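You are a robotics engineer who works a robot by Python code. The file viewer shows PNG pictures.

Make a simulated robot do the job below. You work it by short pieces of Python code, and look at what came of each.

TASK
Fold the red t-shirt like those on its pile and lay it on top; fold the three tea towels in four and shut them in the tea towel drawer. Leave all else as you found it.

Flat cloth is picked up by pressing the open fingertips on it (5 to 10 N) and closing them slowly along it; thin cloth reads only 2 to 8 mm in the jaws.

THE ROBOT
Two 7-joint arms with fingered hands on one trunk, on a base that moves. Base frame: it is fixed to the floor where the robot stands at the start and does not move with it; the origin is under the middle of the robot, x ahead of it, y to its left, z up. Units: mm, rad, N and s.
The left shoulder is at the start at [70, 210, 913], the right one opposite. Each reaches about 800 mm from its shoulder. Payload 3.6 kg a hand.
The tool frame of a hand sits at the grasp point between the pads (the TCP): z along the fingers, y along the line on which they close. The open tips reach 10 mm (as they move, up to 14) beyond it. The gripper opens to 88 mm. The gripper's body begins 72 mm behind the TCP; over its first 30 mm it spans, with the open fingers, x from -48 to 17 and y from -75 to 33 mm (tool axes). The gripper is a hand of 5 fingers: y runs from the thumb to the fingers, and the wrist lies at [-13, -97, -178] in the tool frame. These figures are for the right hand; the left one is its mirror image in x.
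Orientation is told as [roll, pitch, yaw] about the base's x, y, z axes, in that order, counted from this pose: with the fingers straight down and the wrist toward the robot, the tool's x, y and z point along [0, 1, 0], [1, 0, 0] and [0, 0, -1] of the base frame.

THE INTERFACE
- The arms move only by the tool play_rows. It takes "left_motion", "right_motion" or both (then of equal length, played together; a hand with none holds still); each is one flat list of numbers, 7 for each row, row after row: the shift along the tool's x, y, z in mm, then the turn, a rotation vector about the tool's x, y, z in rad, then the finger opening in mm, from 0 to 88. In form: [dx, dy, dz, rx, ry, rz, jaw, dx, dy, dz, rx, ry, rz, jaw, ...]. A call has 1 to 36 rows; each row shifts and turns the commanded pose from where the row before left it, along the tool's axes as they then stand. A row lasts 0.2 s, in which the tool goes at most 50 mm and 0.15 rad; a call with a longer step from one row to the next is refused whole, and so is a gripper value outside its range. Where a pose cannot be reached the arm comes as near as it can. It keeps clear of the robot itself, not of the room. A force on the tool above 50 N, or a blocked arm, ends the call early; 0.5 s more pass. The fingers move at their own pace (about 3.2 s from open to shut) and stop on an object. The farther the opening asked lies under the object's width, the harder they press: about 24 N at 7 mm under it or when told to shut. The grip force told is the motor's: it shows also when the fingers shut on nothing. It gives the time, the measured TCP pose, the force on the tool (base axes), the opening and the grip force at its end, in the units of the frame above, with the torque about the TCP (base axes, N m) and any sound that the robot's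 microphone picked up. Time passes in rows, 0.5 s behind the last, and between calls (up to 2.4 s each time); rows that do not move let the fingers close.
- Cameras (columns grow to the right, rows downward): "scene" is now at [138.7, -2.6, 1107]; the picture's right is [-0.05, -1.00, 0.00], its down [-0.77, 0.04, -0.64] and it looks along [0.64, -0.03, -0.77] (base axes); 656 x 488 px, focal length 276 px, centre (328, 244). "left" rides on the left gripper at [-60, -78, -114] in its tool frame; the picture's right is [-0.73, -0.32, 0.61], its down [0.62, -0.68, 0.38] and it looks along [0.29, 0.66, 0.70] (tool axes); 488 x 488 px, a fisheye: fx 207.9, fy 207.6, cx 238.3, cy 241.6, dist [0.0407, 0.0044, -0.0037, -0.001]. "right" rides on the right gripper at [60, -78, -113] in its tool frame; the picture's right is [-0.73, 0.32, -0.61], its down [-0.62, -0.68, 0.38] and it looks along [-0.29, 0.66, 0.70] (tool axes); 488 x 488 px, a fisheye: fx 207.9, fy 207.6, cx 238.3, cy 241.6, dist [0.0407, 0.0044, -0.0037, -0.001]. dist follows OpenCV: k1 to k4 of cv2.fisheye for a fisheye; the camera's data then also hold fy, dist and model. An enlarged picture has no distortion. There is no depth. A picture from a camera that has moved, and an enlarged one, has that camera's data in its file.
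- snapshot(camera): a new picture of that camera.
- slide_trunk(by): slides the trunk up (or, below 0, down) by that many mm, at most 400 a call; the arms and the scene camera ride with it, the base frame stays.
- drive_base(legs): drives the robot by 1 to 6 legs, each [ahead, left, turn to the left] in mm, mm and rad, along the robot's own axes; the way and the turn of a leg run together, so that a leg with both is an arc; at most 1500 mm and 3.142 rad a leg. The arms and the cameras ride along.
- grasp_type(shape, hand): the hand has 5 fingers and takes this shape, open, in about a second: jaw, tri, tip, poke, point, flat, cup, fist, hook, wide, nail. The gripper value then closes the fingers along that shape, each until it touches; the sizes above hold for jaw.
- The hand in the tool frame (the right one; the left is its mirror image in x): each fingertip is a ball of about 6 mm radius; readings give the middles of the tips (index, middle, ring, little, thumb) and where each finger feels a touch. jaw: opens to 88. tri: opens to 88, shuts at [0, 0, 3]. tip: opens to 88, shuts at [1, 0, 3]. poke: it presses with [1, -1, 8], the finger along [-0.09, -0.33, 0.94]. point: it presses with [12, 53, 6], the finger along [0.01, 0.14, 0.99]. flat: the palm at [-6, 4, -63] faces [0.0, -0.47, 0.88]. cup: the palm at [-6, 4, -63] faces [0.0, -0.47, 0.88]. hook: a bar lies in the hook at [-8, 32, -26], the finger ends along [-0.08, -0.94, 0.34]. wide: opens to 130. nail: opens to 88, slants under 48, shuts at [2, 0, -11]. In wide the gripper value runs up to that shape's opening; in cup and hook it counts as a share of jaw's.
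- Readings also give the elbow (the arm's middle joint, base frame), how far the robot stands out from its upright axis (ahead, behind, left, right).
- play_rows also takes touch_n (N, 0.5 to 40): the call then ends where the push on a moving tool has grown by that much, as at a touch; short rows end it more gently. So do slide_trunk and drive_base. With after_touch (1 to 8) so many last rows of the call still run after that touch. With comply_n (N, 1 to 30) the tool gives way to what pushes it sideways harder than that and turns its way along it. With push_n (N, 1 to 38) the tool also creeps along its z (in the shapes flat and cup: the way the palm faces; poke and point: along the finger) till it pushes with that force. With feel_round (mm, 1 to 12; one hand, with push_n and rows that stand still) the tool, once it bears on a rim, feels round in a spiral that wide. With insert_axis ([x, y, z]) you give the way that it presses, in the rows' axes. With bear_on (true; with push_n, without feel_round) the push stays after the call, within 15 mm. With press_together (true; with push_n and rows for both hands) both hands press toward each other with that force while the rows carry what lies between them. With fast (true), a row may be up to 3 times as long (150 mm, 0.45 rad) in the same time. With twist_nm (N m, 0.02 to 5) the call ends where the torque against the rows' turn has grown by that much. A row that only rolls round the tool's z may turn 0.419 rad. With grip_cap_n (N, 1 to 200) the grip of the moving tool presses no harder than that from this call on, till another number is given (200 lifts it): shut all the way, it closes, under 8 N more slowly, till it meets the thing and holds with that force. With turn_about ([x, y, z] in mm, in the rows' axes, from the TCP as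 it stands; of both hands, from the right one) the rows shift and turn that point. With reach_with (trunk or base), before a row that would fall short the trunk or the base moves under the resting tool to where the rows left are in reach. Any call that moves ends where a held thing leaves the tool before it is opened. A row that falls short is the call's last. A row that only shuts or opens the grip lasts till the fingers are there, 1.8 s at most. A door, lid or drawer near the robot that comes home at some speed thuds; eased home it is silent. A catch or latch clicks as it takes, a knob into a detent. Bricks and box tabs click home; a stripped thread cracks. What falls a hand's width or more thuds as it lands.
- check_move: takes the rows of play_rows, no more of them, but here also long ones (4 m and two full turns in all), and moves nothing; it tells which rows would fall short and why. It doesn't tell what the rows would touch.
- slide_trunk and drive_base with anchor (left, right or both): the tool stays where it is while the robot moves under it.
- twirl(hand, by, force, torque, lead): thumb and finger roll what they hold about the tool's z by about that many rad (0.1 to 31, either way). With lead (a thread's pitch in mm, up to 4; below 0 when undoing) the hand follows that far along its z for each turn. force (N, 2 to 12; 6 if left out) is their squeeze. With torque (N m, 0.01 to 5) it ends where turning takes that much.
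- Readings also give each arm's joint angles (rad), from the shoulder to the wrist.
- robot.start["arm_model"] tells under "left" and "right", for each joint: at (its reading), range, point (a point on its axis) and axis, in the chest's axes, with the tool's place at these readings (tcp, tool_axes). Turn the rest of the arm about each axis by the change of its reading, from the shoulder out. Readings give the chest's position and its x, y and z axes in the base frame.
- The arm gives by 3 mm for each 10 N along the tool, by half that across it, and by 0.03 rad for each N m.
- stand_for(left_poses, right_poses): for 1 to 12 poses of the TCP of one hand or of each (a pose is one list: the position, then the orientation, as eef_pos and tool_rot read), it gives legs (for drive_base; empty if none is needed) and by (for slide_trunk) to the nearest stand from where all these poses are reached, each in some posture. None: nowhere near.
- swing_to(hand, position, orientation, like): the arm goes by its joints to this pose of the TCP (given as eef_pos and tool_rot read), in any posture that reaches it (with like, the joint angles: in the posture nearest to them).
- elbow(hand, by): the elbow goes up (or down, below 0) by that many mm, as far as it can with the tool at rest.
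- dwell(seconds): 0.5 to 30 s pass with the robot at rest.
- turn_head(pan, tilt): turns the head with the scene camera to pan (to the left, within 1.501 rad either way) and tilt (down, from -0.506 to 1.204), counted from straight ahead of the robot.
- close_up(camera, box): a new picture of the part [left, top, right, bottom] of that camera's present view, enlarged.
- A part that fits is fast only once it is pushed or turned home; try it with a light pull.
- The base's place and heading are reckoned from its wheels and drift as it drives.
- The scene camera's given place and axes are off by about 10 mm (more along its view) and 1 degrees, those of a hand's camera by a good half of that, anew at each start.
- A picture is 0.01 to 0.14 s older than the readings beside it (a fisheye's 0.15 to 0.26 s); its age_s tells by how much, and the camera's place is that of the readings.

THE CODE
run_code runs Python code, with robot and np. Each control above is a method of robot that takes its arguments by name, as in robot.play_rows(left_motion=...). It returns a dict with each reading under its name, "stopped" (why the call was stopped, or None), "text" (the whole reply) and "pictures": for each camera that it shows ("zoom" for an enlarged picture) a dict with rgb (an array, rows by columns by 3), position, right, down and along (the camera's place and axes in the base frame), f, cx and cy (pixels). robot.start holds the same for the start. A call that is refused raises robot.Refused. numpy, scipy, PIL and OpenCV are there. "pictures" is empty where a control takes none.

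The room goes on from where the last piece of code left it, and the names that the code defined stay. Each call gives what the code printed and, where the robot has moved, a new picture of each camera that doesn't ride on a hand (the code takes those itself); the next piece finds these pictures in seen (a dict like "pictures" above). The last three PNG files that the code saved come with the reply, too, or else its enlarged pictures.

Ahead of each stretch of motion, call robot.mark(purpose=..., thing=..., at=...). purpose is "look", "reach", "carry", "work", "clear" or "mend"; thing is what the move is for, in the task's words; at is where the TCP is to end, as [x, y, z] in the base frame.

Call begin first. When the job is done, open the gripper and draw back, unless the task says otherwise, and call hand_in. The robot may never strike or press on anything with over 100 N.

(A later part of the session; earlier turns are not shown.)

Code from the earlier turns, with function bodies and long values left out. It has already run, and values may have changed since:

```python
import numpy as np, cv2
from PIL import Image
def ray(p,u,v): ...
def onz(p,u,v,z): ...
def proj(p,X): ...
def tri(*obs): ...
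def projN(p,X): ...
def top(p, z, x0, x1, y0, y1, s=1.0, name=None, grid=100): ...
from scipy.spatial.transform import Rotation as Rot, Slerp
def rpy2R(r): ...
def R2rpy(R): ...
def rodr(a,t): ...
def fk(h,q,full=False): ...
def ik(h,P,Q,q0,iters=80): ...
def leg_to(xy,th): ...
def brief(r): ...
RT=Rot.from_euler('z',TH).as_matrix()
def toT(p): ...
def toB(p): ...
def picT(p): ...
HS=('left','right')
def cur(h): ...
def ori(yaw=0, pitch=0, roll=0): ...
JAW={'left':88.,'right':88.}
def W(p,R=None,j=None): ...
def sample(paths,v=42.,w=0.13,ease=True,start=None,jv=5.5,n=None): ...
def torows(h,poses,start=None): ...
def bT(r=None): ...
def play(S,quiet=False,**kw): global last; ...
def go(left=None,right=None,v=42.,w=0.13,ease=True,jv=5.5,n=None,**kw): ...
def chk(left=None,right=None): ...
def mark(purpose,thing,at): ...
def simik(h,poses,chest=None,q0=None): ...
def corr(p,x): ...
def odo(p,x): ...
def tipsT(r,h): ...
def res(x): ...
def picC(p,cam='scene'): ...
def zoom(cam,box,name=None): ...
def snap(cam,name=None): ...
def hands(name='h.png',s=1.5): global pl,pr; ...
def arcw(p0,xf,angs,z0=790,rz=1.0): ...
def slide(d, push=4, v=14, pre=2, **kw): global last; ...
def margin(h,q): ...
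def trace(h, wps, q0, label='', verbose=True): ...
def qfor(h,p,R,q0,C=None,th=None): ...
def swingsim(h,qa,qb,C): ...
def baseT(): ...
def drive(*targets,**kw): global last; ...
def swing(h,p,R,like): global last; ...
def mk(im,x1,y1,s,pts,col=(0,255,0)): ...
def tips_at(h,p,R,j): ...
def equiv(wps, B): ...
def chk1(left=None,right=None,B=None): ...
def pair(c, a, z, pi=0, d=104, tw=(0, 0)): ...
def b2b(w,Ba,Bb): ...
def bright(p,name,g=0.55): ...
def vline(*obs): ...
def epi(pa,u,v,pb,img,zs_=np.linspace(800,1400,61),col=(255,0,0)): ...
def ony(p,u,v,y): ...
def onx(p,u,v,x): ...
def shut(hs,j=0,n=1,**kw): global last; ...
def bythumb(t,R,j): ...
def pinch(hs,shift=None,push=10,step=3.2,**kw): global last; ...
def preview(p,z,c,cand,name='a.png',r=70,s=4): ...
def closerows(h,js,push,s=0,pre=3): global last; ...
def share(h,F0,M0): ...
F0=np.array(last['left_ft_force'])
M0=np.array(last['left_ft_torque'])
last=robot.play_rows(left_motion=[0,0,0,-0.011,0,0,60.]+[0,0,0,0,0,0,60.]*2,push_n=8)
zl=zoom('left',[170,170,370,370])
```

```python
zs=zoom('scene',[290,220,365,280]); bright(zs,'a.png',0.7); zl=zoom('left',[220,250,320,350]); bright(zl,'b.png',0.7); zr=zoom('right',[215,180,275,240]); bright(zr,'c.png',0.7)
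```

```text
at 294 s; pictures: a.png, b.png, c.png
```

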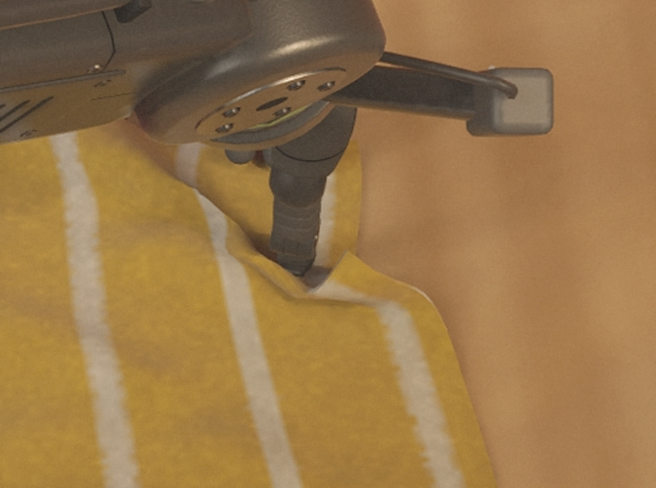

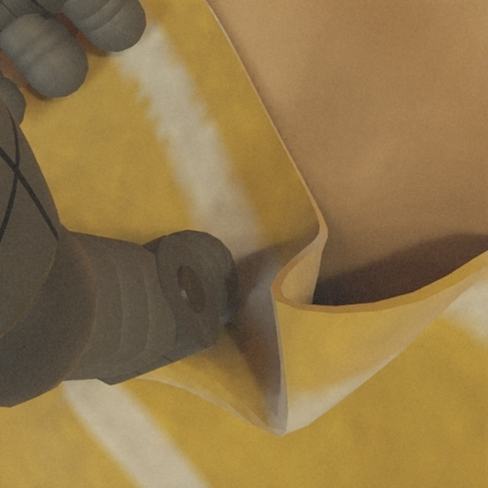

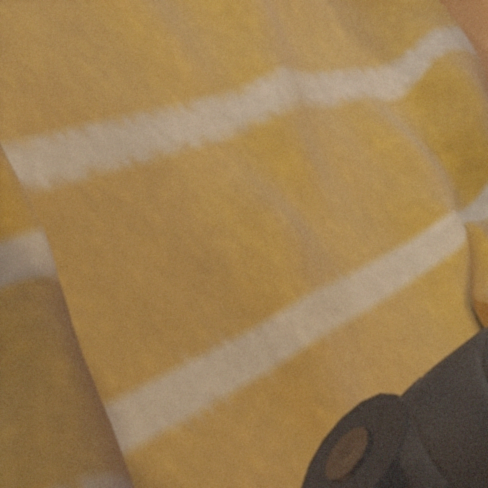

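```python
mark('mend','yellow tea towel',[135,1020,795])
go(left=[W([392,890,830],ori(-0.1,0),35),W([260,980,870],ori(-0.4,-0.05),35),W([150,1030,840],ori(-0.6,-0.1),30)],v=[15,35,35])
zl=zoom('left',[150,150,400,400]); zs=zoom('scene',[190,220,410,420]); bright(zl,'b.png',0.8); top(zs,781,-50,500,750,1200,1.4,'a.png',grid=50)
preview([zl,zs],781,(120,1030),tips_at('left',[130,1030,792],ori(-0.6,-0.1),30),'c.png')
```

```text
t 297.5 stopped: None | baseT [-299.  872.] 0.009 chest z 1119.5
  left [ 149.2 1031.1  836.8] [-0.    0.11 -0.59] F [-0.   0.1  0.4] open 31.8 grip 0.1 elb [ -36. 1324. 1138.]
  right [109.7 812.7 829.9] [ 0.  -0.2  0.6] F [-0.3  0.1  0. ] open 0.0 grip 23.6 elb [ -16.  444. 1053.]
   left joints allow a turn about the tool's z of [0.349, -2.443]
   err left [-0.8  1.1 -3.2] rot 0.011 rows 12
at 298 s; pictures: scene, b.png, a.png, c.png
```

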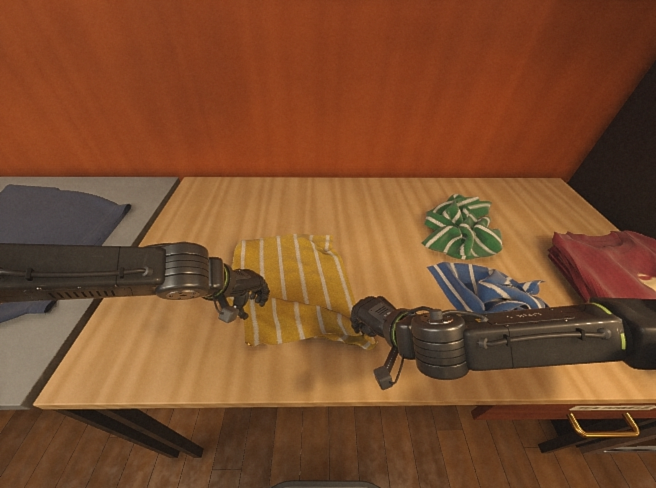

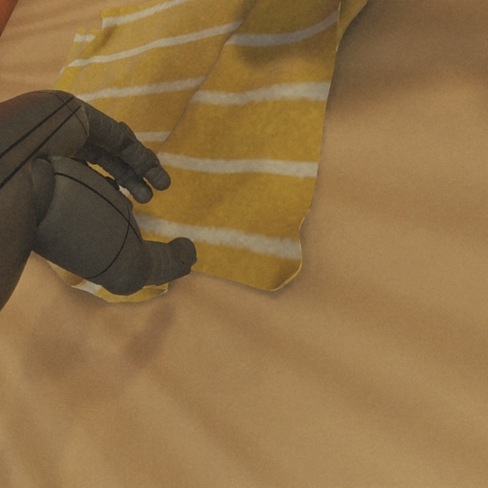

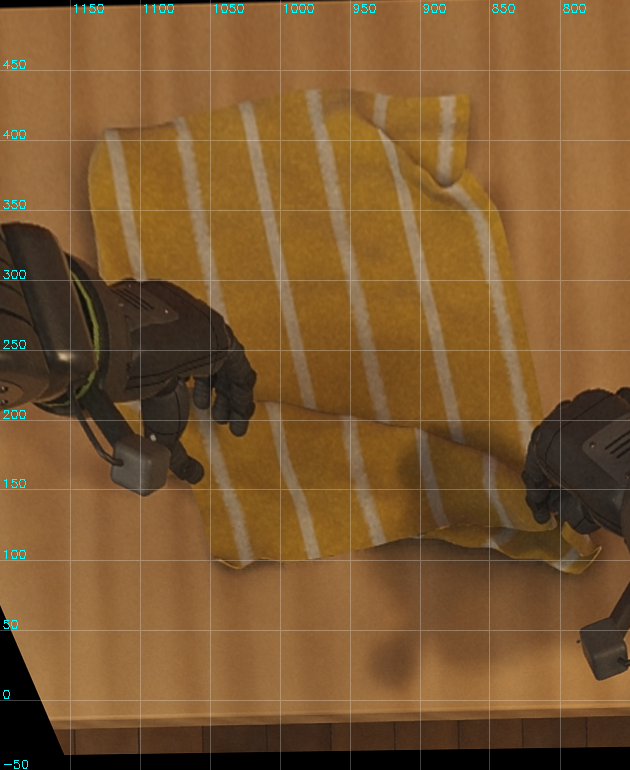

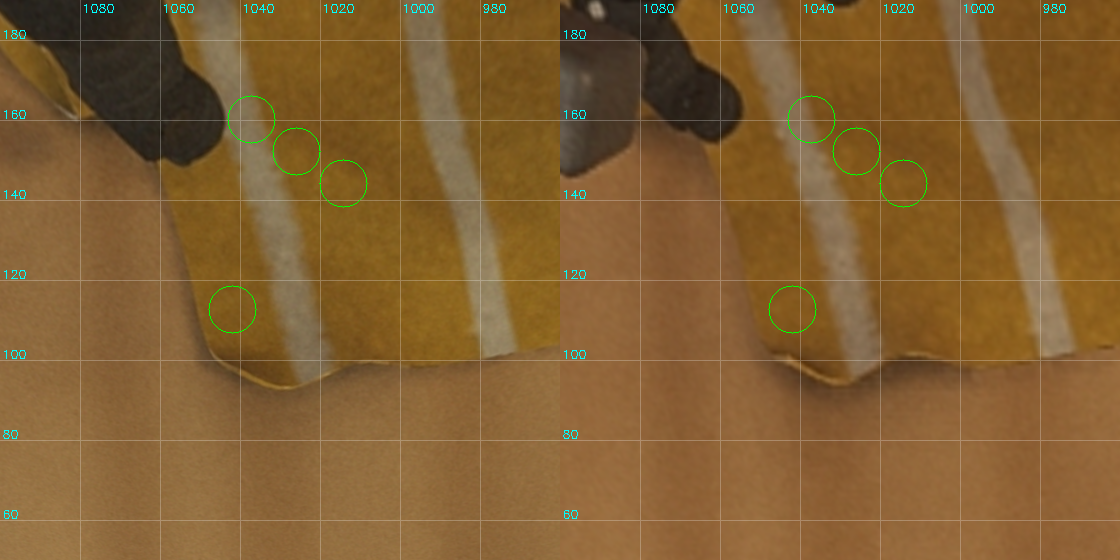

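```python
mark('work','yellow tea towel',[-5,1030,793])
b=baseT()
drive((-430,890,0.0),anchor='both')
go(left=[W([131,1030,803],ori(-0.6,-0.12),30)],right=[W([110,810,815],ori(0.6,0.2))],v=14,quiet=True)
go(left=[W([131,1030,783])],v=4,ease=False,touch_n=3)
```

```text
t 301.0 stopped: None | baseT [-428.  886.] -0.005 chest z 1116.6
  left [ 148.7 1028.3  836.8] [-0.    0.11 -0.6 ] F [ 0.1 -0.3  0.6] open 31.8 grip 0.1 elb [-103. 1271. 1142.]
  right [108.  810.5 829.4] [ 0.  -0.2  0.6] F [-0.3 -0.5  0.2] open 0.0 grip 23.5 elb [-125.  481. 1081.]
t 304.0 stopped: stopped in row 6 (left hand): the force on the tool changed by as much as was asked; the commanded pose now lies on the row's line, as far along as the tool got | baseT [-428.  887.] -0.005 chest z 1116.5
  left [ 131.2 1029.8  793.1] [ 0.    0.11 -0.6 ] F [-0.2  0.7  2.1] open 29.7 grip 0.0 elb [-103. 1273. 1120.]
  right [109.9 809.7 814.9] [ 0.  -0.2  0.6] F [-0.3 -0.6  0.3] open 0.0 grip 24.0 elb [-124.  483. 1071.]
   left joints allow a turn about the tool's z of [0.0, -2.094]
   stopped in row 6 (left hand) the force on the tool changed by as much as was asked; the commanded pose now lies on the row's line, as far along as the tool got
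   err left [ 0.2 -0.2 10.1] rot 0.001 rows 6
at 304 s; pictures: scene
```

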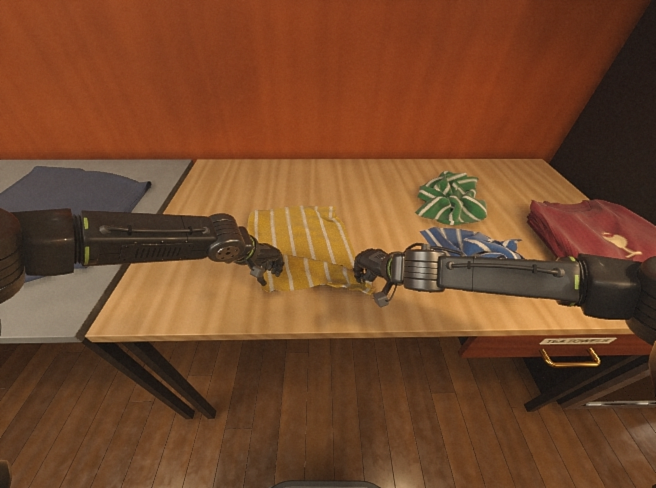

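```python
go(left=[W([-2,1036,792.3])],right=[W([-22,800,812])],v=14)
hands(); zs=zoom('scene',[190,200,430,380]); bright(zs,'a.png',0.8); top(zs,781,-100,450,700,1200,1.3,'b.png',grid=50)
```

```text
t 307.6 stopped: None | baseT [-428.  887.] -0.005 chest z 1117.0
  left [  -2.8 1035.7  793.1] [-0.    0.12 -0.6 ] F [0.6 0.1 2.1] open 30.4 grip 0.0 elb [-157. 1333. 1112.]
  right [-22.2 801.  812. ] [ 0.  -0.2  0.6] F [ 0.5 -0.3  0.1] open 0.0 grip 23.8 elb [-177.  439. 1046.]
   left joints allow a turn about the tool's z of [0.349, -2.269]
   right joints allow a turn about the tool's z of [0.524, -0.873]
   err left [-0.8 -0.3  0.8] rot 0.009 rows 11
   err right [-0.2  1.   0. ] rot 0.0 rows 11
at 308 s; pictures: scene, h.png, a.png, b.png
```

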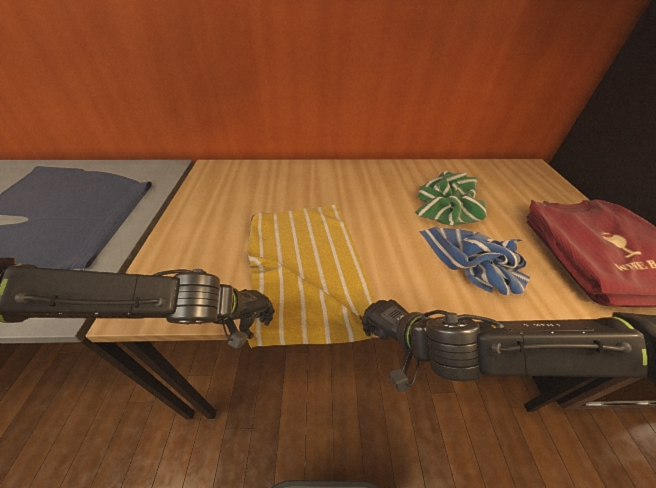

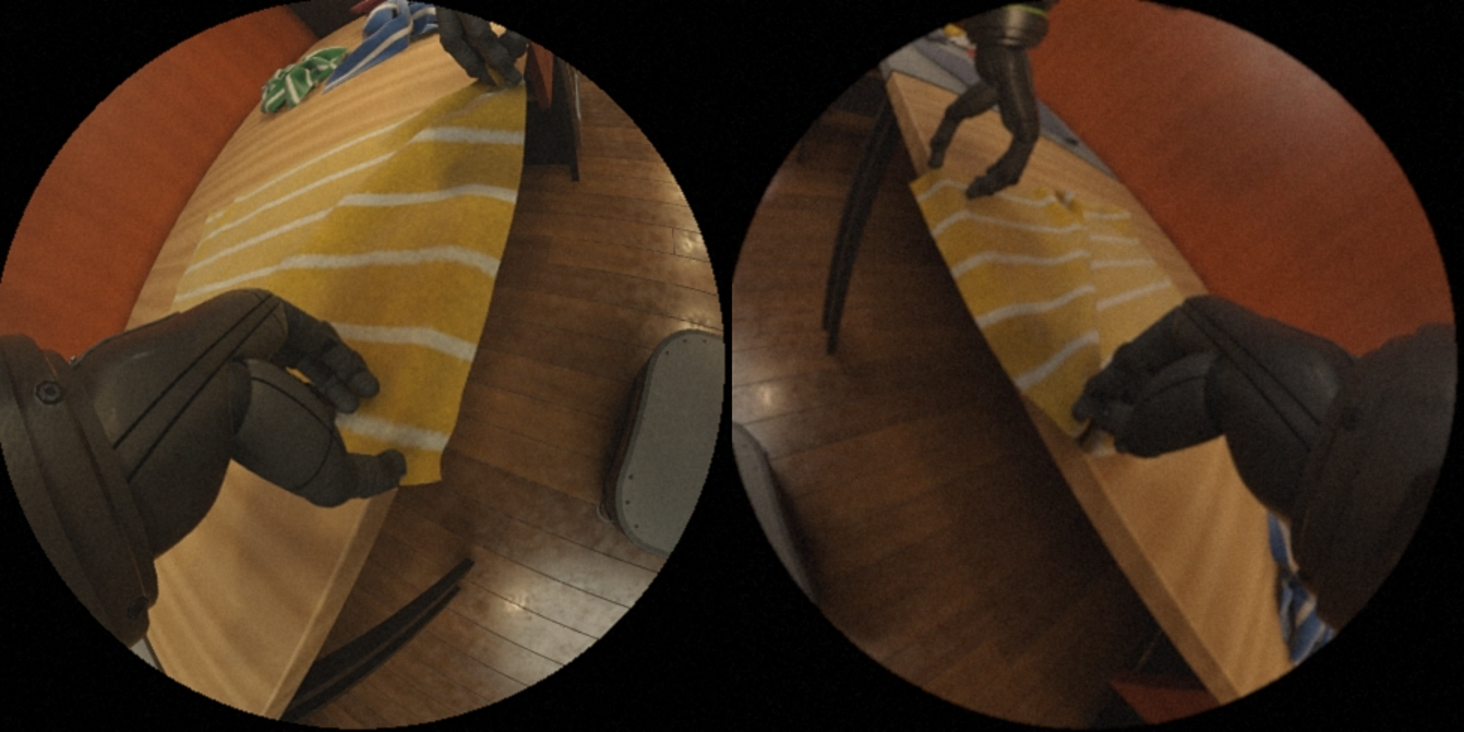

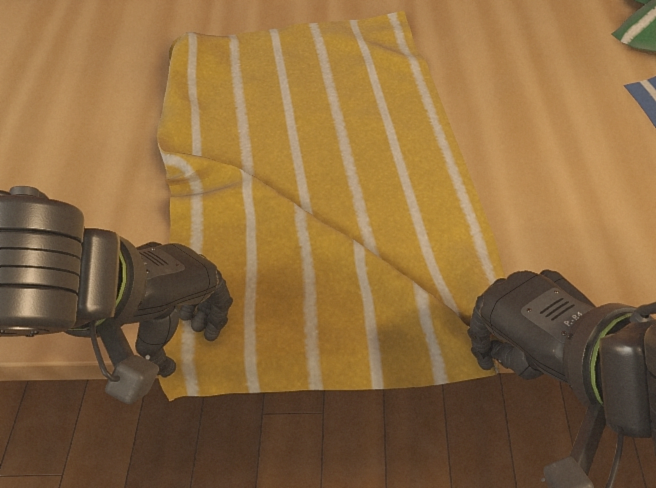

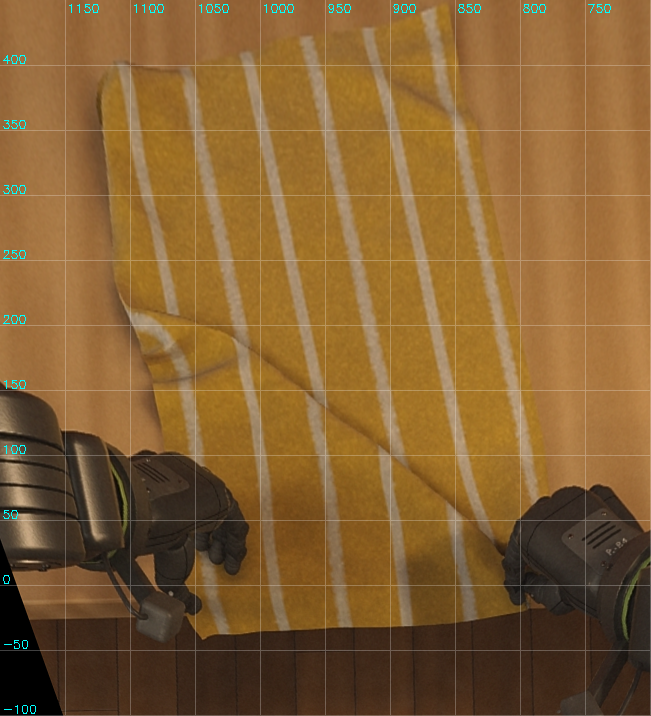

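```python
RL=ori(-0.35,1.15); RR=ori(0.35,1.15)
LW=[W([-3,1038,812],None,34),W([-20,1045,825],ori(-0.55,0.15),42),W([-65,1050,810],ori(-0.45,0.7),50),W([-72,1045,775],RL,52)]
RW=[W([-12,796,803],ori(0.6,0.15),22),W([-40,780,812],ori(0.55,0.2),36),W([-70,775,810],ori(0.45,0.7),50),W([-75,778,775],RR,52)]
t=chk1(LW+[W([-28,1028,772])],RW+[W([-25,790,772])]); print(t)
if 'fall short' not in t:
    mark('reach','yellow tea towel',[-28,1028,772])
    go(LW,RW,v=[10,14,25,25])
    hands(); zs=zoom('scene',[200,270,430,400]); bright(zs,'a.png',0.8)
```

```text
every row is in reach
t 311.3 stopped: None | baseT [-428.  886.] -0.005 chest z 1117.2
  left [ -71.8 1044.4  774.3] [-0.   -1.15 -0.35] F [ 0.  -2.7 -3.8] open 52.8 grip 0.0 elb [-275. 1344.  951.]
  right [-75.2 778.4 775.1] [ 0.   -1.15  0.35] F [ 0.4 -1.7  1.3] open 51.4 grip 0.0 elb [-280.  454.  921.]
   left joints allow a turn about the tool's z of [1.745, -2.793]
   right joints allow a turn about the tool's z of [2.618, -1.571]
   err left [ 0.2 -0.6 -0.7] rot 0.002 rows 16
   err right [-0.2  0.4  0.1] rot 0.003 rows 16
at 311 s; pictures: scene, h.png, a.png
```

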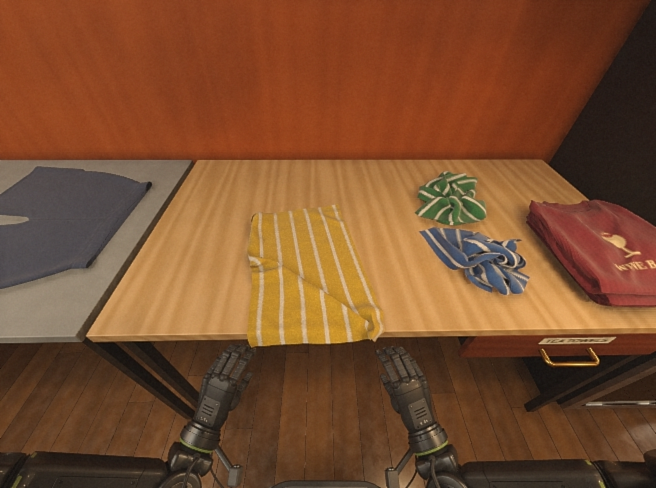

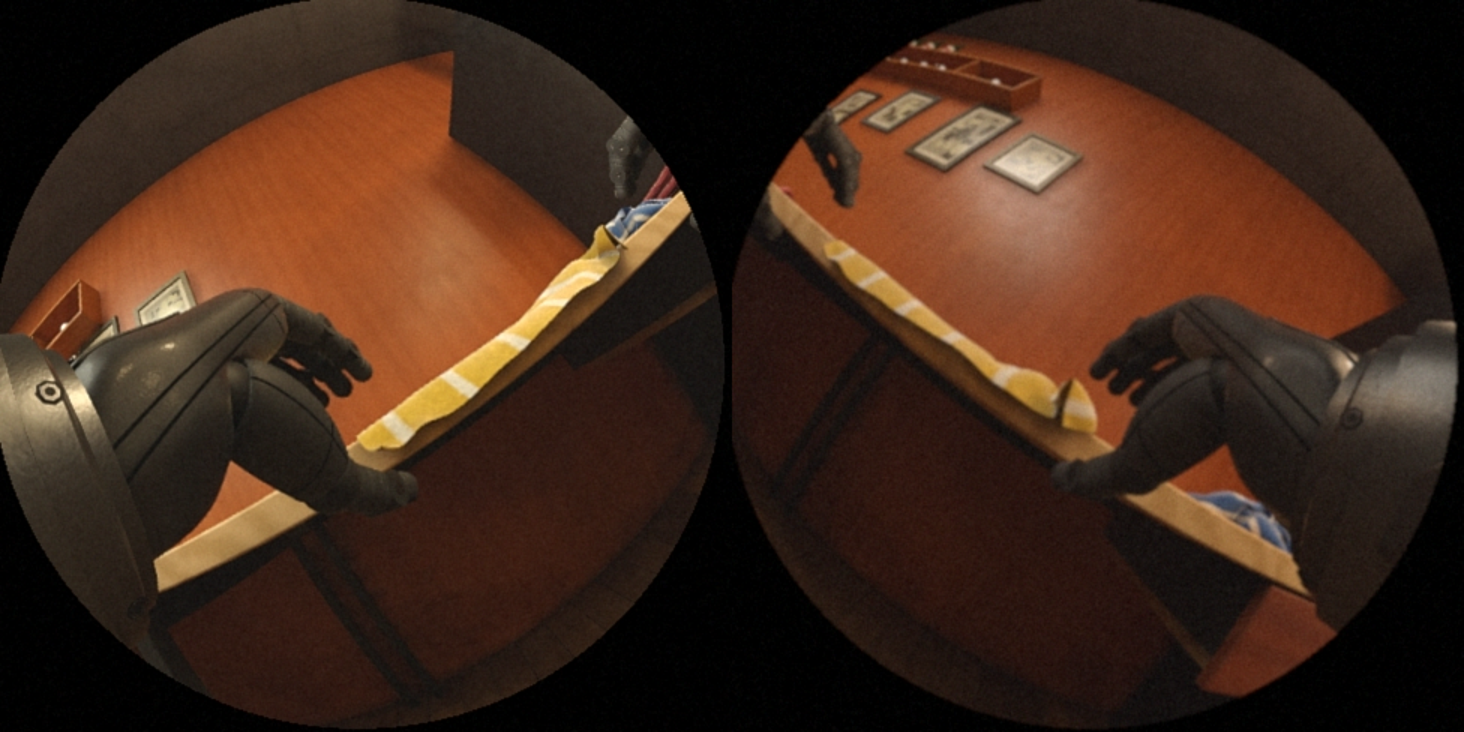

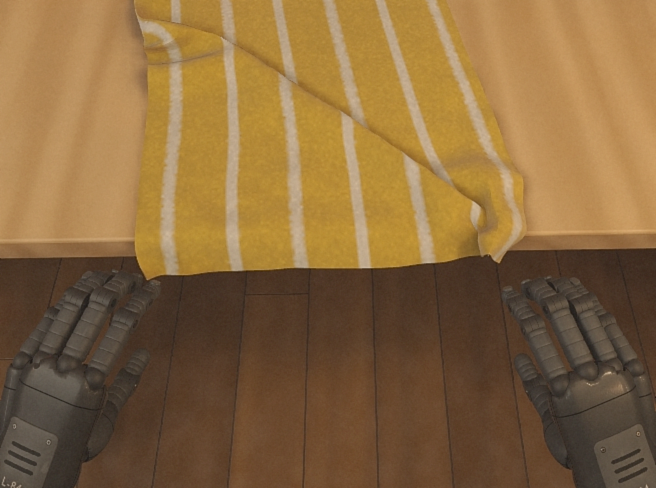

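```python
zr=zoom('right',[170,220,280,330]); zl=zoom('left',[210,230,320,340]); za=zoom('scene',[345,305,405,355]); zb=zoom('scene',[228,315,288,365])
Image.fromarray(np.hstack([zl['rgb'],zr['rgb']])).save('a.png'); Image.fromarray(np.hstack([zb['rgb'],za['rgb']])).save('b.png')
```

```text
at 311 s; pictures: a.png, b.png
```

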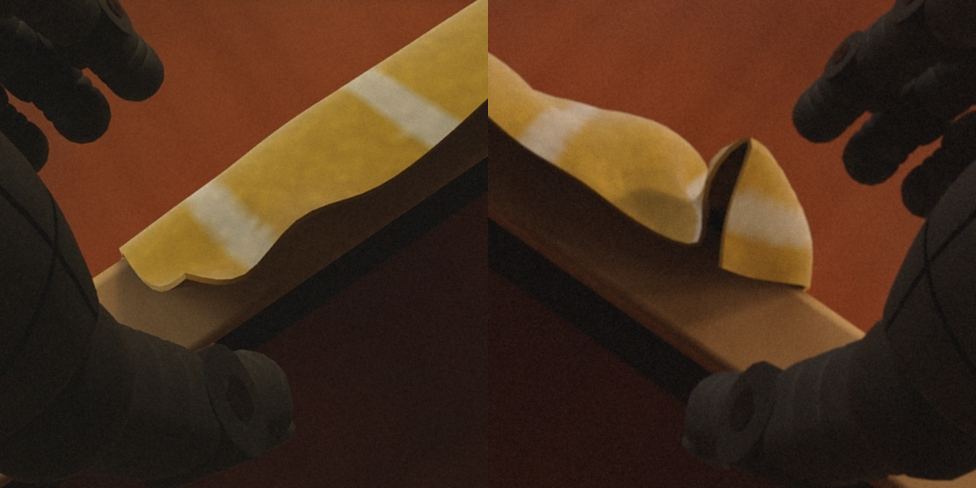

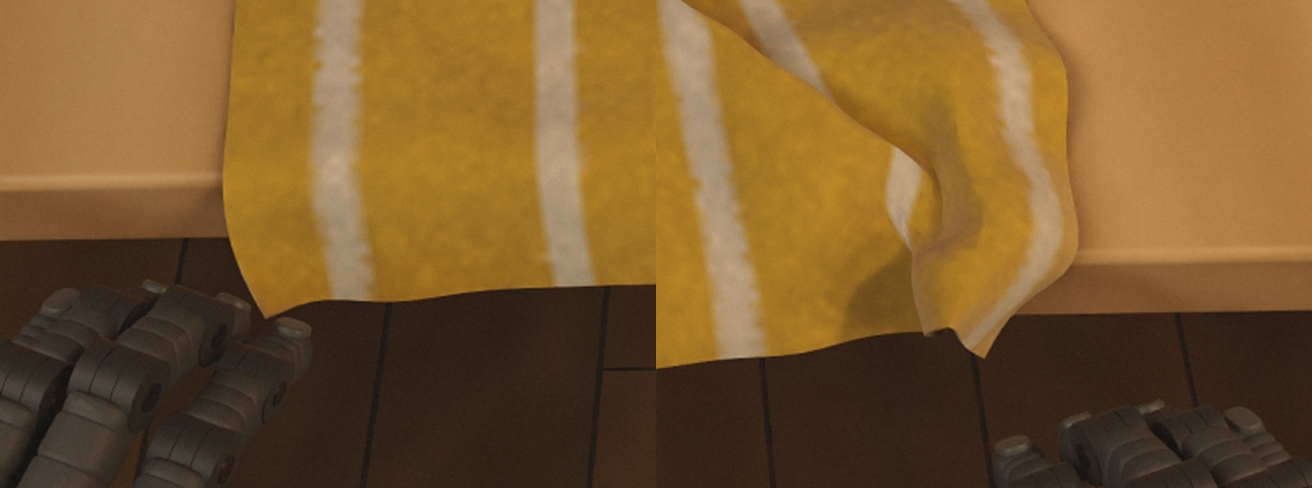

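```python
print('L tip',tri((zl,163,291),(zb,267,318)),'L stripe end',tri((zl,258,262),(zb,352,300)),'edge',onz(zb,222,183,780),onz(zl,120,262,780))
print('R tip',tri((zr,232,267),(za,329,358)),'crest',tri((zr,262,139),(za,262,250)),'side',tri((zr,320,290),(za,420,255)),'pleat foot',tri((zr,208,241),(za,268,333)),'edge',onz(za,430,253,780))
```

```text
L tip (array([ -35. , 1051.3,  765.8]), [2.7, 2.7]) L stripe end (array([ -28.2, 1033.1,  760.4]), [0.9, 0.9]) edge [ -11.11514061 1060.35752901  780.        ] [  -3.38044573 1061.85588138  780.        ]
R tip (array([-22. , 787.5, 769. ]), [0.6, 0.6]) crest (array([-12.7, 802. , 800.4]), [2.2, 2.2]) side (array([ -2.7, 766. , 779. ]), [0.1, 0.1]) pleat foot (array([-17.1, 798.2, 771.1]), [1.9, 1.9]) edge [ -2.75479555 763.74958927 780.        ]
at 311 s; pictures: none, as the robot has not moved
```

```python
RL=ori(-0.2,1.2); RR=ori(0.15,1.2)
go([W([-45,1043,772],RL,50),W([-23,1041,770],RL,44),W([-22,1041,773],RL,14)],[W([-42,780,778],RR,50),W([-16,781,777],RR,48),W([-15,781,781],RR,14)],v=12,ease=False,quiet=True)
shut(HS,0,2); print(last['left_fingertips'],last['right_fingertips'])
zr=zoom('right',[180,210,300,330]); zl=zoom('left',[190,210,310,330]); Image.fromarray(np.hstack([zl['rgb'],zr['rgb']])).save('a.png'); zs=zoom('scene',[220,290,410,400],'b.png')
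```

```text
t 317.9 stopped: None | baseT [-428.  886.] -0.005 chest z 1117.3
  left [ -22.6 1040.9  775.3] [ 0.02 -1.21 -0.21] F [-0.8 -4.3  2.7] open 7.7 grip 19.7 elb [-323. 1318.  903.]
  right [-15.3 780.6 781.4] [-0.   -1.2   0.15] F [ 0.7 -1.3  1.2] open 5.9 grip 23.9 elb [-315.  492.  876.]
   left_mean force [-1.9, -3.1, 0.97]
   left_touch [None, None, [26.2, 6.7, 4.7], None, None]
   right_mean force [0.7, -1.85, 1.26]
   left joints allow a turn about the tool's z of [1.571, -2.793]
   right joints allow a turn about the tool's z of [2.443, -3.665]
[[-6.1, 10.1, 2.8], [9.8, 13.0, 3.1], [23.3, 9.7, -1.1], [36.1, 6.0, -10.5], [-1.1, 0.6, -1.3]] [[8.9, 8.3, 2.1], [-8.4, 11.1, 3.3], [-22.7, 5.6, 1.4], [-36.6, 7.5, -9.9], [0.9, 2.4, -1.0]]
at 319 s; pictures: scene, a.png, b.png
```

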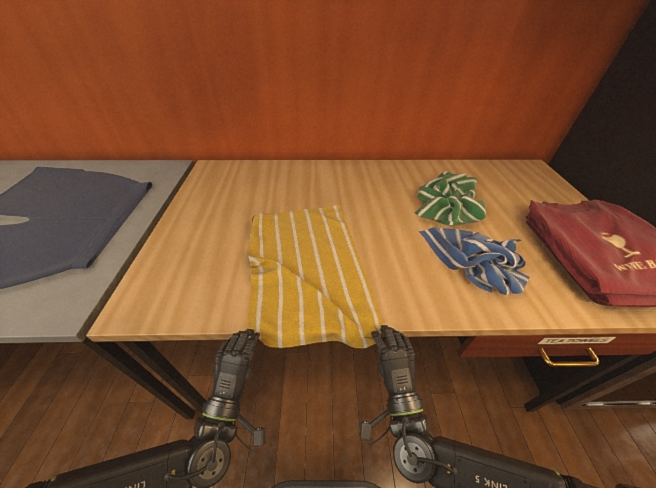

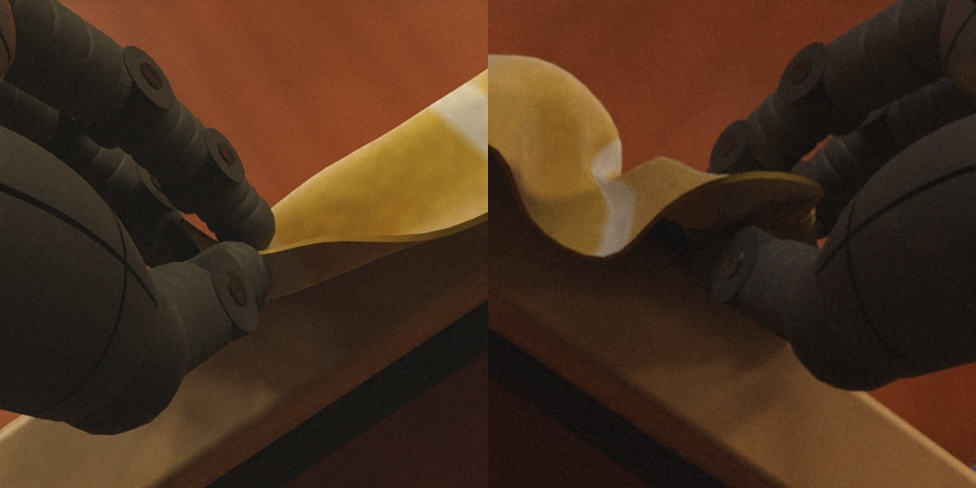

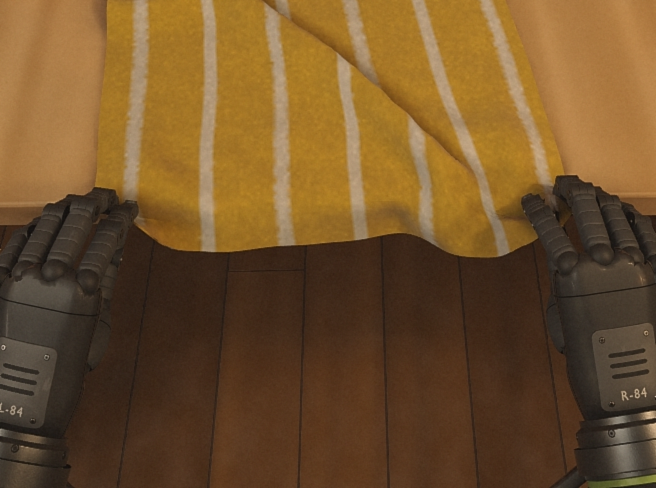

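```python
def lean(R,a): return Rot.from_euler('y',-a).as_matrix()@R
def chk2(left,right,B=None,zt=None):
    dz=0 if zt is None else last['chest position'][2]-zt
    f=lambda ws:[(w[0]+[0,0,dz],w[1],w[2]) for w in ws] if ws else None
    return chk1(f(left),f(right),B)
def drapeW(yb,xn=-24,xf=247):
    P=[(yb-40,1290),(yb-10,1240),(yb+120,1130),(yb+245,1010),(yb+150,960),(yb+60,870),(yb+5,800)]
    pit=[0.3,0.2,0.1,0,-0.1,-0.2,-0.3]; ln=[0.5,0.5,0.45,0.4,0.4,0.45,0.45]
    return [W([xf,y,z],lean(ori(-1.3,p),a)) for (y,z),p,a in zip(P,pit,ln)],[W([xn,y,z],ori(-0.7,p+0.1)) for (y,z),p in zip(P,pit)]
for B,zt,yb in (([-428,886,0],1200,800),([-428,886,0],1260,800),([-428,886,0],1200,740),([-428,940,-0.2],1200,800)):
    L,R_=drapeW(yb)
    L0=[W([60,1020,950],ori(-0.3,0.8)),W([200,930,1200],ori(-0.8,0.5))]; R0_=[W([60,750,950],ori(0.1,0.8)),W([30,720,1200],ori(-0.3,0.5))]
    print(B,zt,yb,chk2(L0+L,R0_+R_,B,zt))
```

```text
[-428, 886, 0] 1200 800 left hand would fall short: row 9 (row 9: the arm is stretched; short by 31.0 mm and 0.035 rad; the last pose is in reach with the trunk moved by -100.0 mm; with reach_with the robot looks for a place from which the rows are in re | right hand would fall short: row 2, 3, 4, 5, 6, 7, 8, 9 (row 2: joint 4, 6 at its end (1 is at the shoulder); short by 163.0 mm and 0.314 rad; another posture of the arm reaches the last pose; with reach_with the robot looks for a
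[-428, 886, 0] 1260 800 left hand would fall short: row 9 (row 9: the arm is stretched; short by 66.0 mm and 0.07 rad; the last pose is in reach with the trunk moved by -150.0 mm; with reach_with the robot looks for a place from which the rows are in rea | right hand would fall short: row 2, 3, 4, 5, 6, 7, 8, 9 (row 2: joint 4, 6 at its end (1 is at the shoulder); short by 109.0 mm and 0.209 rad; another posture of the arm reaches the last pose; with reach_with the robot looks for a
[-428, 886, 0] 1200 740 left hand would fall short: row 3, 9 (row 3: joint 2 at its end (1 is at the shoulder); short by 12.0 mm and 0.035 rad; no clear posture reaches the last pose from here; it does with the base 71.0 mm ahead and -71.0 to the left; w | right hand would fall short: row 2, 3, 4, 5, 6, 7, 8, 9 (row 2: joint 4, 6 at its end (1 is at the shoulder); short by 163.0 mm and 0.314 rad; another posture of the arm reaches the last pose; with reach_with the robot looks for a
[-428, 940, -0.2] 1200 800 right hand would fall short: row 6, 7 (row 6: the arm would meet the robot's body; short by 134.0 mm and 0.07 rad; another posture of the arm reaches the last pose; with reach_with the robot looks for a place from which the rows a
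at 321 s; pictures: scene
```

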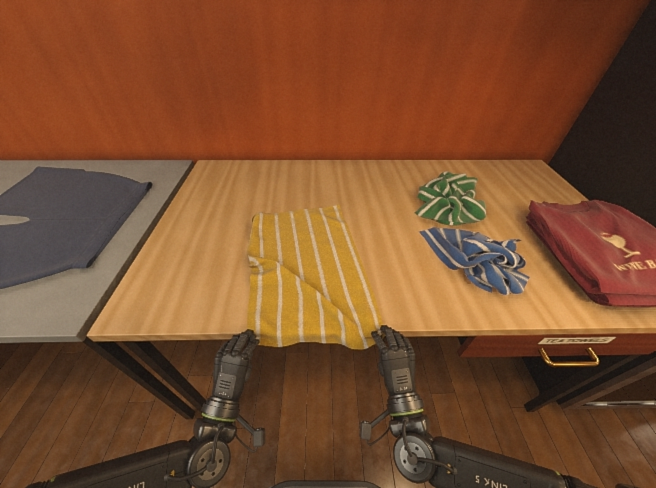

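```python
def drapeW(yb,xn=-24,xf=247,yl=-1.3,yr=-0.9):
    P=[(yb-70,1290),(yb-10,1245),(yb+120,1130),(yb+245,1010),(yb+150,950),(yb+60,865),(yb+5,800),(yb-40,800)]
    pit=[0.4,0.3,0.15,0,-0.1,-0.2,-0.3,-0.1]; ln=[0.4,0.4,0.35,0.3,0.3,0.35,0.4,0.4]
    return [W([xf,y,z],lean(ori(yl,p),a)) for (y,z),p,a in zip(P,pit,ln)],[W([xn,y,z],ori(yr,p+0.1)) for (y,z),p in zip(P,pit)]
for B,zt in (([-400,1050,-0.35],1200),([-400,1100,-0.5],1200),([-380,1120,-0.5],1230),([-420,1060,-0.35],1170),([-400,1150,-0.65],1200)):
    L,R_=drapeW(800)
    b=baseT(); pre=lambda w:b2b(w,b,np.array(B,float))
    dz=np.array([0,0,zt-last['chest position'][2]])
    L0=[pre(W(np.array([60,1020,950])+dz,ori(-0.3,0.8))),pre(W(np.array([150,980,1120])+dz,ori(-0.6,0.6)))]; R0_=[pre(W(np.array([60,750,950])+dz,ori(0.1,0.8))),pre(W(np.array([50,730,1120])+dz,ori(-0.1,0.6)))]
    print(B,zt,chk2(L0+L,R0_+R_,B,zt))
```

```text
[-400, 1050, -0.35] 1200 left hand would fall short: row 9, 10 (row 9: the arm is stretched; short by 19.0 mm and 0.017 rad; the last pose is in reach with the trunk moved by -100.0 mm; with reach_with the robot looks for a place from which the rows are i | right hand would fall short: row 2, 3, 4, 5, 6, 7, 8, 9, 10 (row 2: joint 4 at its end (1 is at the shoulder); short by 140.0 mm and 0.227 rad; another posture of the arm reaches the last pose; with reach_with the robot looks for 
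[-400, 1100, -0.5] 1200 left hand would fall short: row 9, 10 (row 9: the arm is stretched; short by 19.0 mm and 0.017 rad; the last pose is in reach with the trunk moved by -100.0 mm; with reach_with the robot looks for a place from which the rows are i | right hand would fall short: row 2, 3, 4, 5, 6, 7, 8, 9, 10 (row 2: joint 4 at its end (1 is at the shoulder); short by 140.0 mm and 0.227 rad; another posture of the arm reaches the last pose; with reach_with the robot looks for 
[-380, 1120, -0.5] 1230 left hand would fall short: row 9, 10 (row 9: the arm is stretched; short by 32.0 mm and 0.035 rad; the last pose is in reach with the trunk moved by -100.0 mm; with reach_with the robot looks for a place from which the rows are i | right hand would fall short: row 2, 3, 4, 5, 6, 7, 8, 9 (row 2: joint 4 at its end (1 is at the shoulder); short by 140.0 mm and 0.227 rad; another posture of the arm reaches the last pose; with reach_with the robot looks for a pl
[-420, 1060, -0.35] 1170 left hand would fall short: row 3, 9, 10 (row 3: the arm is stretched; short by 15.0 mm and 0.035 rad; the last pose is in reach with the trunk moved by -150.0 mm; with reach_with the robot looks for a place from which the rows ar | right hand would fall short: row 2, 3, 4, 5, 6, 7, 8, 9, 10 (row 2: joint 4 at its end (1 is at the shoulder); short by 140.0 mm and 0.227 rad; another posture of the arm reaches the last pose; with reach_with the robot looks for 
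[-400, 1150, -0.65] 1200 left hand would fall short: row 9, 10 (row 9: the arm is stretched; short by 22.0 mm and 0.017 rad; the last pose is in reach with the trunk moved by -100.0 mm; with reach_with the robot looks for a place from which the rows are i | right hand would fall short: row 2, 3, 4, 5, 6, 7, 8, 9, 10 (row 2: joint 4 at its end (1 is at the shoulder); short by 140.0 mm and 0.227 rad; another posture of the arm reaches the last pose; with reach_with the robot looks for
at 321 s; pictures: scene
```

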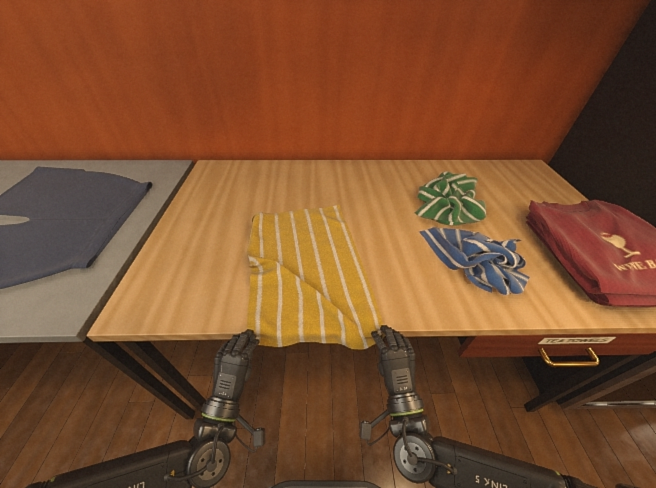

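```python
print(JAW, cur('left'), cur('right'), baseT())
ps=snap('scene')
from PIL import Image
Image.fromarray(ps['rgb']).resize((1312,976),Image.LANCZOS).save('s.png')
hands()
```

```text
{'left': 0, 'right': 0} (array([ -22.56737823, 1040.89758067,  775.3       ]), array([[ 0.19394327,  0.34877192,  0.91692102],
       [ 0.98099173, -0.07506765, -0.17894154],
       [ 0.00642132,  0.93419644, -0.35670124]])) (array([-15.2982596 , 780.55816776, 781.4       ]), array([[-0.14766509,  0.36099722,  0.92080184],
       [ 0.98903681,  0.05492869,  0.13707304],
       [-0.00109546,  0.93094782, -0.36515059]])) [-427.75948225  886.41179219   -0.005     ]
at 321 s; pictures: s.png, h.png
```

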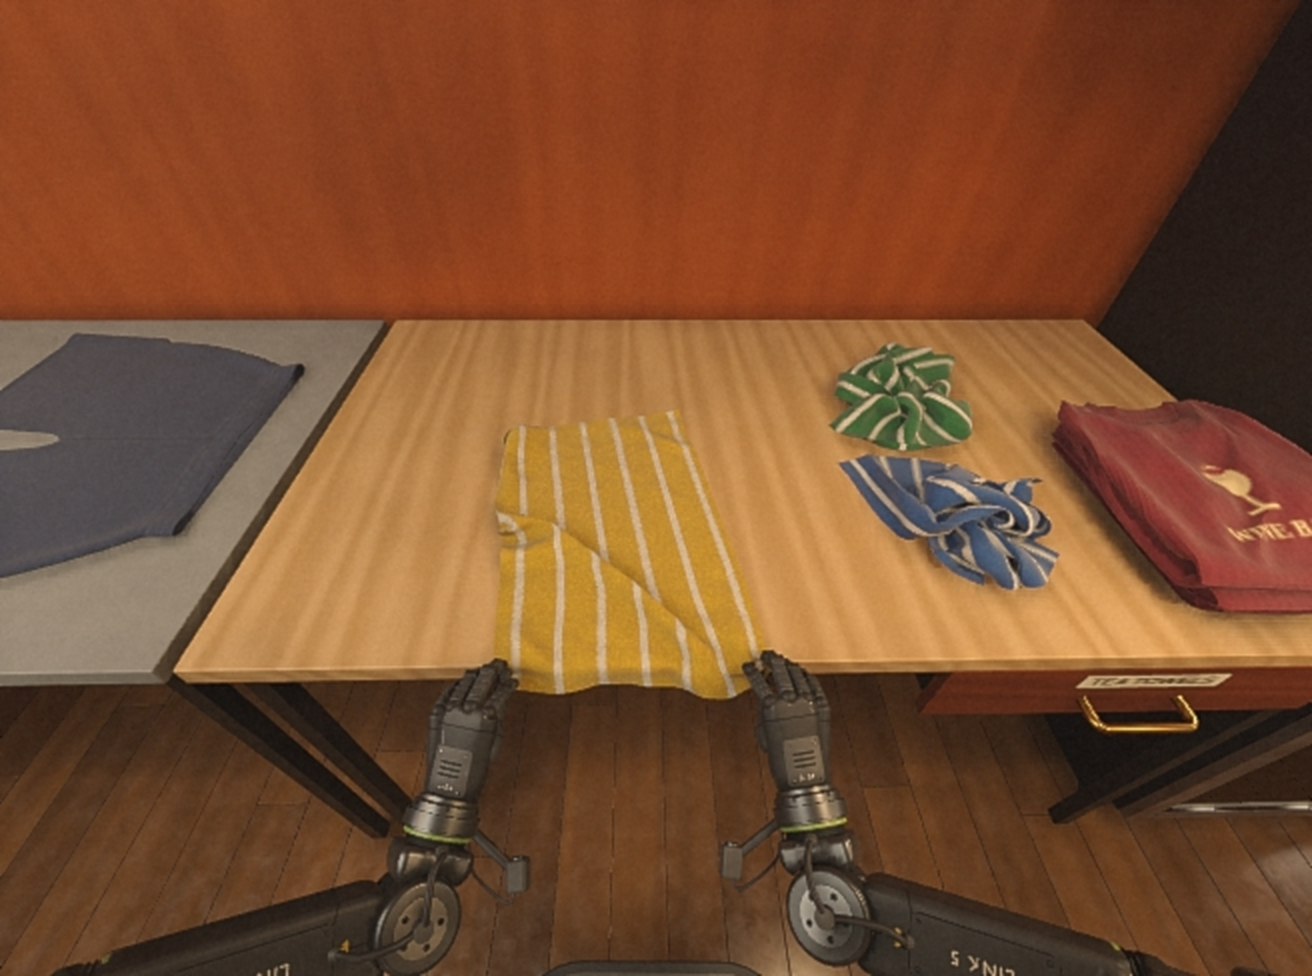

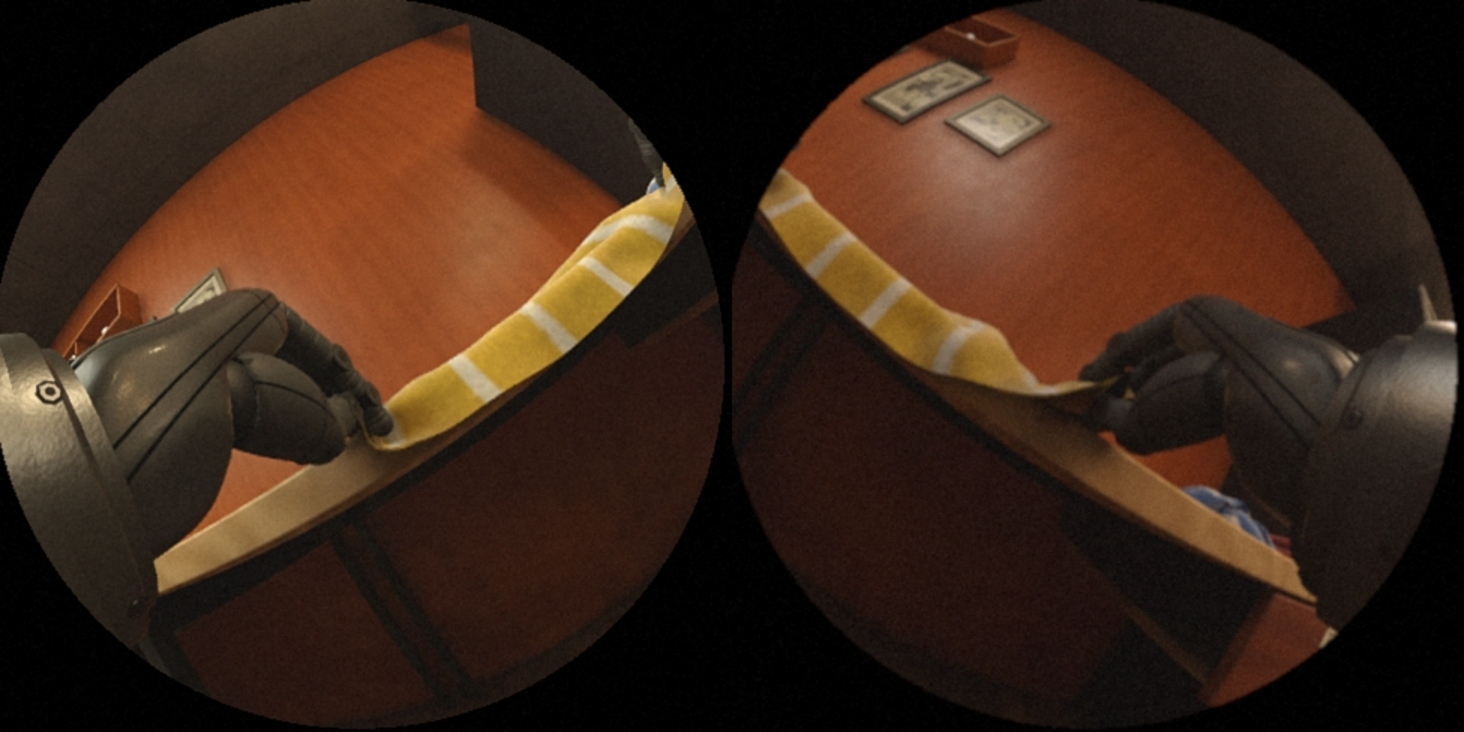

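```python
import time
print([k for k in last.keys()])
print(last['text'][-1500:])
def poseB(w): return [float(a) for a in toB(w[0])]+[float(a) for a in R2rpy(RT@w[1])]
def drapeY(sg,y0,toe=0.3,xm=121,ps=(0.9,0.8,1.0)):
    # sg=+1: hands point to +y
    a=sg*np.pi/2; L=[];R=[]
    for (dy,z,p) in ((0,1270,ps[0]),(245,1030,ps[1]),(0,810,ps[2])):
        l,r=pair((xm,y0+sg*dy),a,z,p,136,(-toe,toe)); L.append(l);R.append(r)
    return L,R
for sg,y0 in ((1,850),(-1,1100)):
  for toe in (0.2,0.5):
    L,R=drapeY(sg,y0,toe)
    t=time.time(); r=robot.stand_for(left_poses=[poseB(w) for w in L],right_poses=[poseB(w) for w in R])
    print(sg,toe,round(time.time()-t,1),{k:r[k] for k in r if k in('legs','by')},r['text'][:300])
```

```text
['stopped', 'text', 'clock', 'left_eef_pos', 'left_tool_rot', 'left_ft_force', 'left_mean force', 'left_ft_torque', 'left_opening', 'left_finger_force', 'left_shape', 'left_fingertips', 'left_touch', 'left_joint angles', 'left_elbow', 'right_eef_pos', 'right_tool_rot', 'right_ft_force', 'right_mean force', 'right_ft_torque', 'right_opening', 'right_finger_force', 'right_shape', 'right_fingertips', 'right_joint angles', 'right_elbow', "left joints allow a turn about the tool's z of", "right joints allow a turn about the tool's z of", 'trunk travel left (down, up)', 'robot x, y, heading', 'stands out', 'chest position', 'chest axes', 'head pan, tilt', 'pictures']
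clock: 317.9
left_eef_pos: [755.5, 998.9, 775.3]
left_tool_rot: [0.018, -1.206, -0.405]
left_ft_force: [-1.6, -4.1, 2.7]
left_mean force: [-1.9, -3.1, 0.97]
left_ft_torque: [-0.24, -0.56, 0.47]
left_opening: 7.7
left_finger_force: 19.7
left_shape: jaw
left_fingertips: [[-6.1, 10.1, 2.8], [9.8, 13.0, 3.1], [23.3, 9.7, -1.1], [36.1, 6.0, -10.5], [-1.1, 0.6, -1.3]]
left_touch: [-, -, [26.2, 6.7, 4.7], -, -]
left_joint angles: [0.112, 0.881, -1.253, 1.904, -1.724, -1.208, 2.22]
left_elbow: [514.0, 1328.0, 903.0]
right_eef_pos: [712.7, 742.0, 781.4]
right_tool_rot: [-0.003, -1.197, -0.042]
right_ft_force: [0.4, -1.4, 1.2]
right_mean force: [0.7, -1.85, 1.26]
right_ft_torque: [-0.13, 0.12, 0.08]
right_opening: 5.9
right_finger_force: 23.9
right_shape: jaw
right_fingertips: [[8.9, 8.3, 2.1], [-8.4, 11.1, 3.3], [-22.7, 5.6, 1.4], [-36.6, 7.5, -9.9], [0.9, 2.4, -1.0]]
right_joint angles: [0.147, 0.738, -1.274, 1.904, -1.658, -1.21, 2.051]
right_elbow: [363.0, 516.0, 876.0]
left joints allow a turn about the tool's z of: [1.571, -2.793]
right joints allow a turn about the tool's z of: [2.443, -3.665]
trunk travel left (down, up): [-653.0, 287.0]
robot x, y, heading: [328.2, 925.0, -0.198]
stands out: [430.0, 270.0, 500.0, 470.0]
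chest position: [328.8, 926.7, 1117.3]
chest axes: [[0.9806, -0.196, -0.0004], [0.196, 0.9806, 0.0003], [0.0004, -0.0004, 1.0]]
head pan, tilt: [0.0, 0.798]
1 0.2 0.3 {'legs': None, 'by': None} legs: None
by: None
1 0.5 0.2 {'legs': [[225.0, -375.0, 0.0], [0.0, 0.0, 1.571]], 'by': 0.0} legs: [[225.0, -375.0, 0.0], [0.0, 0.0, 1.571]]
by: 0.0
-1 0.2 0.2 {'legs': None, 'by': None} legs: None
by: None
-1 0.5 0.2 {'legs': None, 'by': None} legs: None
by: None
at 321 s; pictures: scene
```

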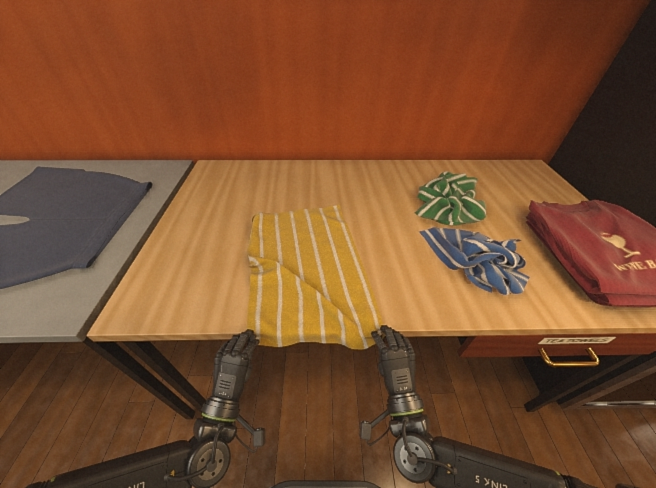

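```python
import itertools,re
def short(left,right,B,zt):
    t=chk2(left,right,B,zt)
    return t
def drapeZ(y0,twl,twr,xm=121,ps=(1.0,0.9,0.9,0.9,0.9)):
    a=np.pi/2; L=[];R=[]
    for (dy,z),p in zip(((0,1270),(122,1150),(235,1030),(122,915),(0,810)),ps):
        l,r=pair((xm,y0+dy),a,z,p,136,(twl,twr)); L.append(l);R.append(r)
    return L,R
L,R=drapeZ(850,-0.5,0.2)
t=time.time(); print(short(L,R,(-203,511,1.571),1117), time.time()-t)
print(short(L,R,(-260,600,1.0),1180))
print(short(L,R,(-300,650,0.8),1180))
```

```text
left hand would fall short: row 1, 2 (row 1: joint 4 at its end (1 is at the shoulder); short by 390.0 mm and 0.244 rad; another posture of the arm reaches the last pose; with reach_with the robot looks for a place from which the  | right hand would fall short: row 1, 2 (row 1: joint 4 at its end (1 is at the shoulder); short by 423.0 mm and 0.14 rad; another posture of the arm reaches the last pose; with reach_with the robot looks for a place from which the  0.6263039112091064
left hand would fall short: row 1, 2, 3 (row 1: joint 4 at its end (1 is at the shoulder); short by 294.0 mm and 0.209 rad; the last pose is in reach with the trunk moved by -50.0 mm; with reach_with the robot looks for a place fr
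left hand would fall short: row 1, 2, 3 (row 1: joint 4 at its end (1 is at the shoulder); short by 276.0 mm and 0.279 rad; the last pose is in reach with the trunk moved by -100.0 mm; with reach_with the robot looks for a place f
at 321 s; pictures: scene
```

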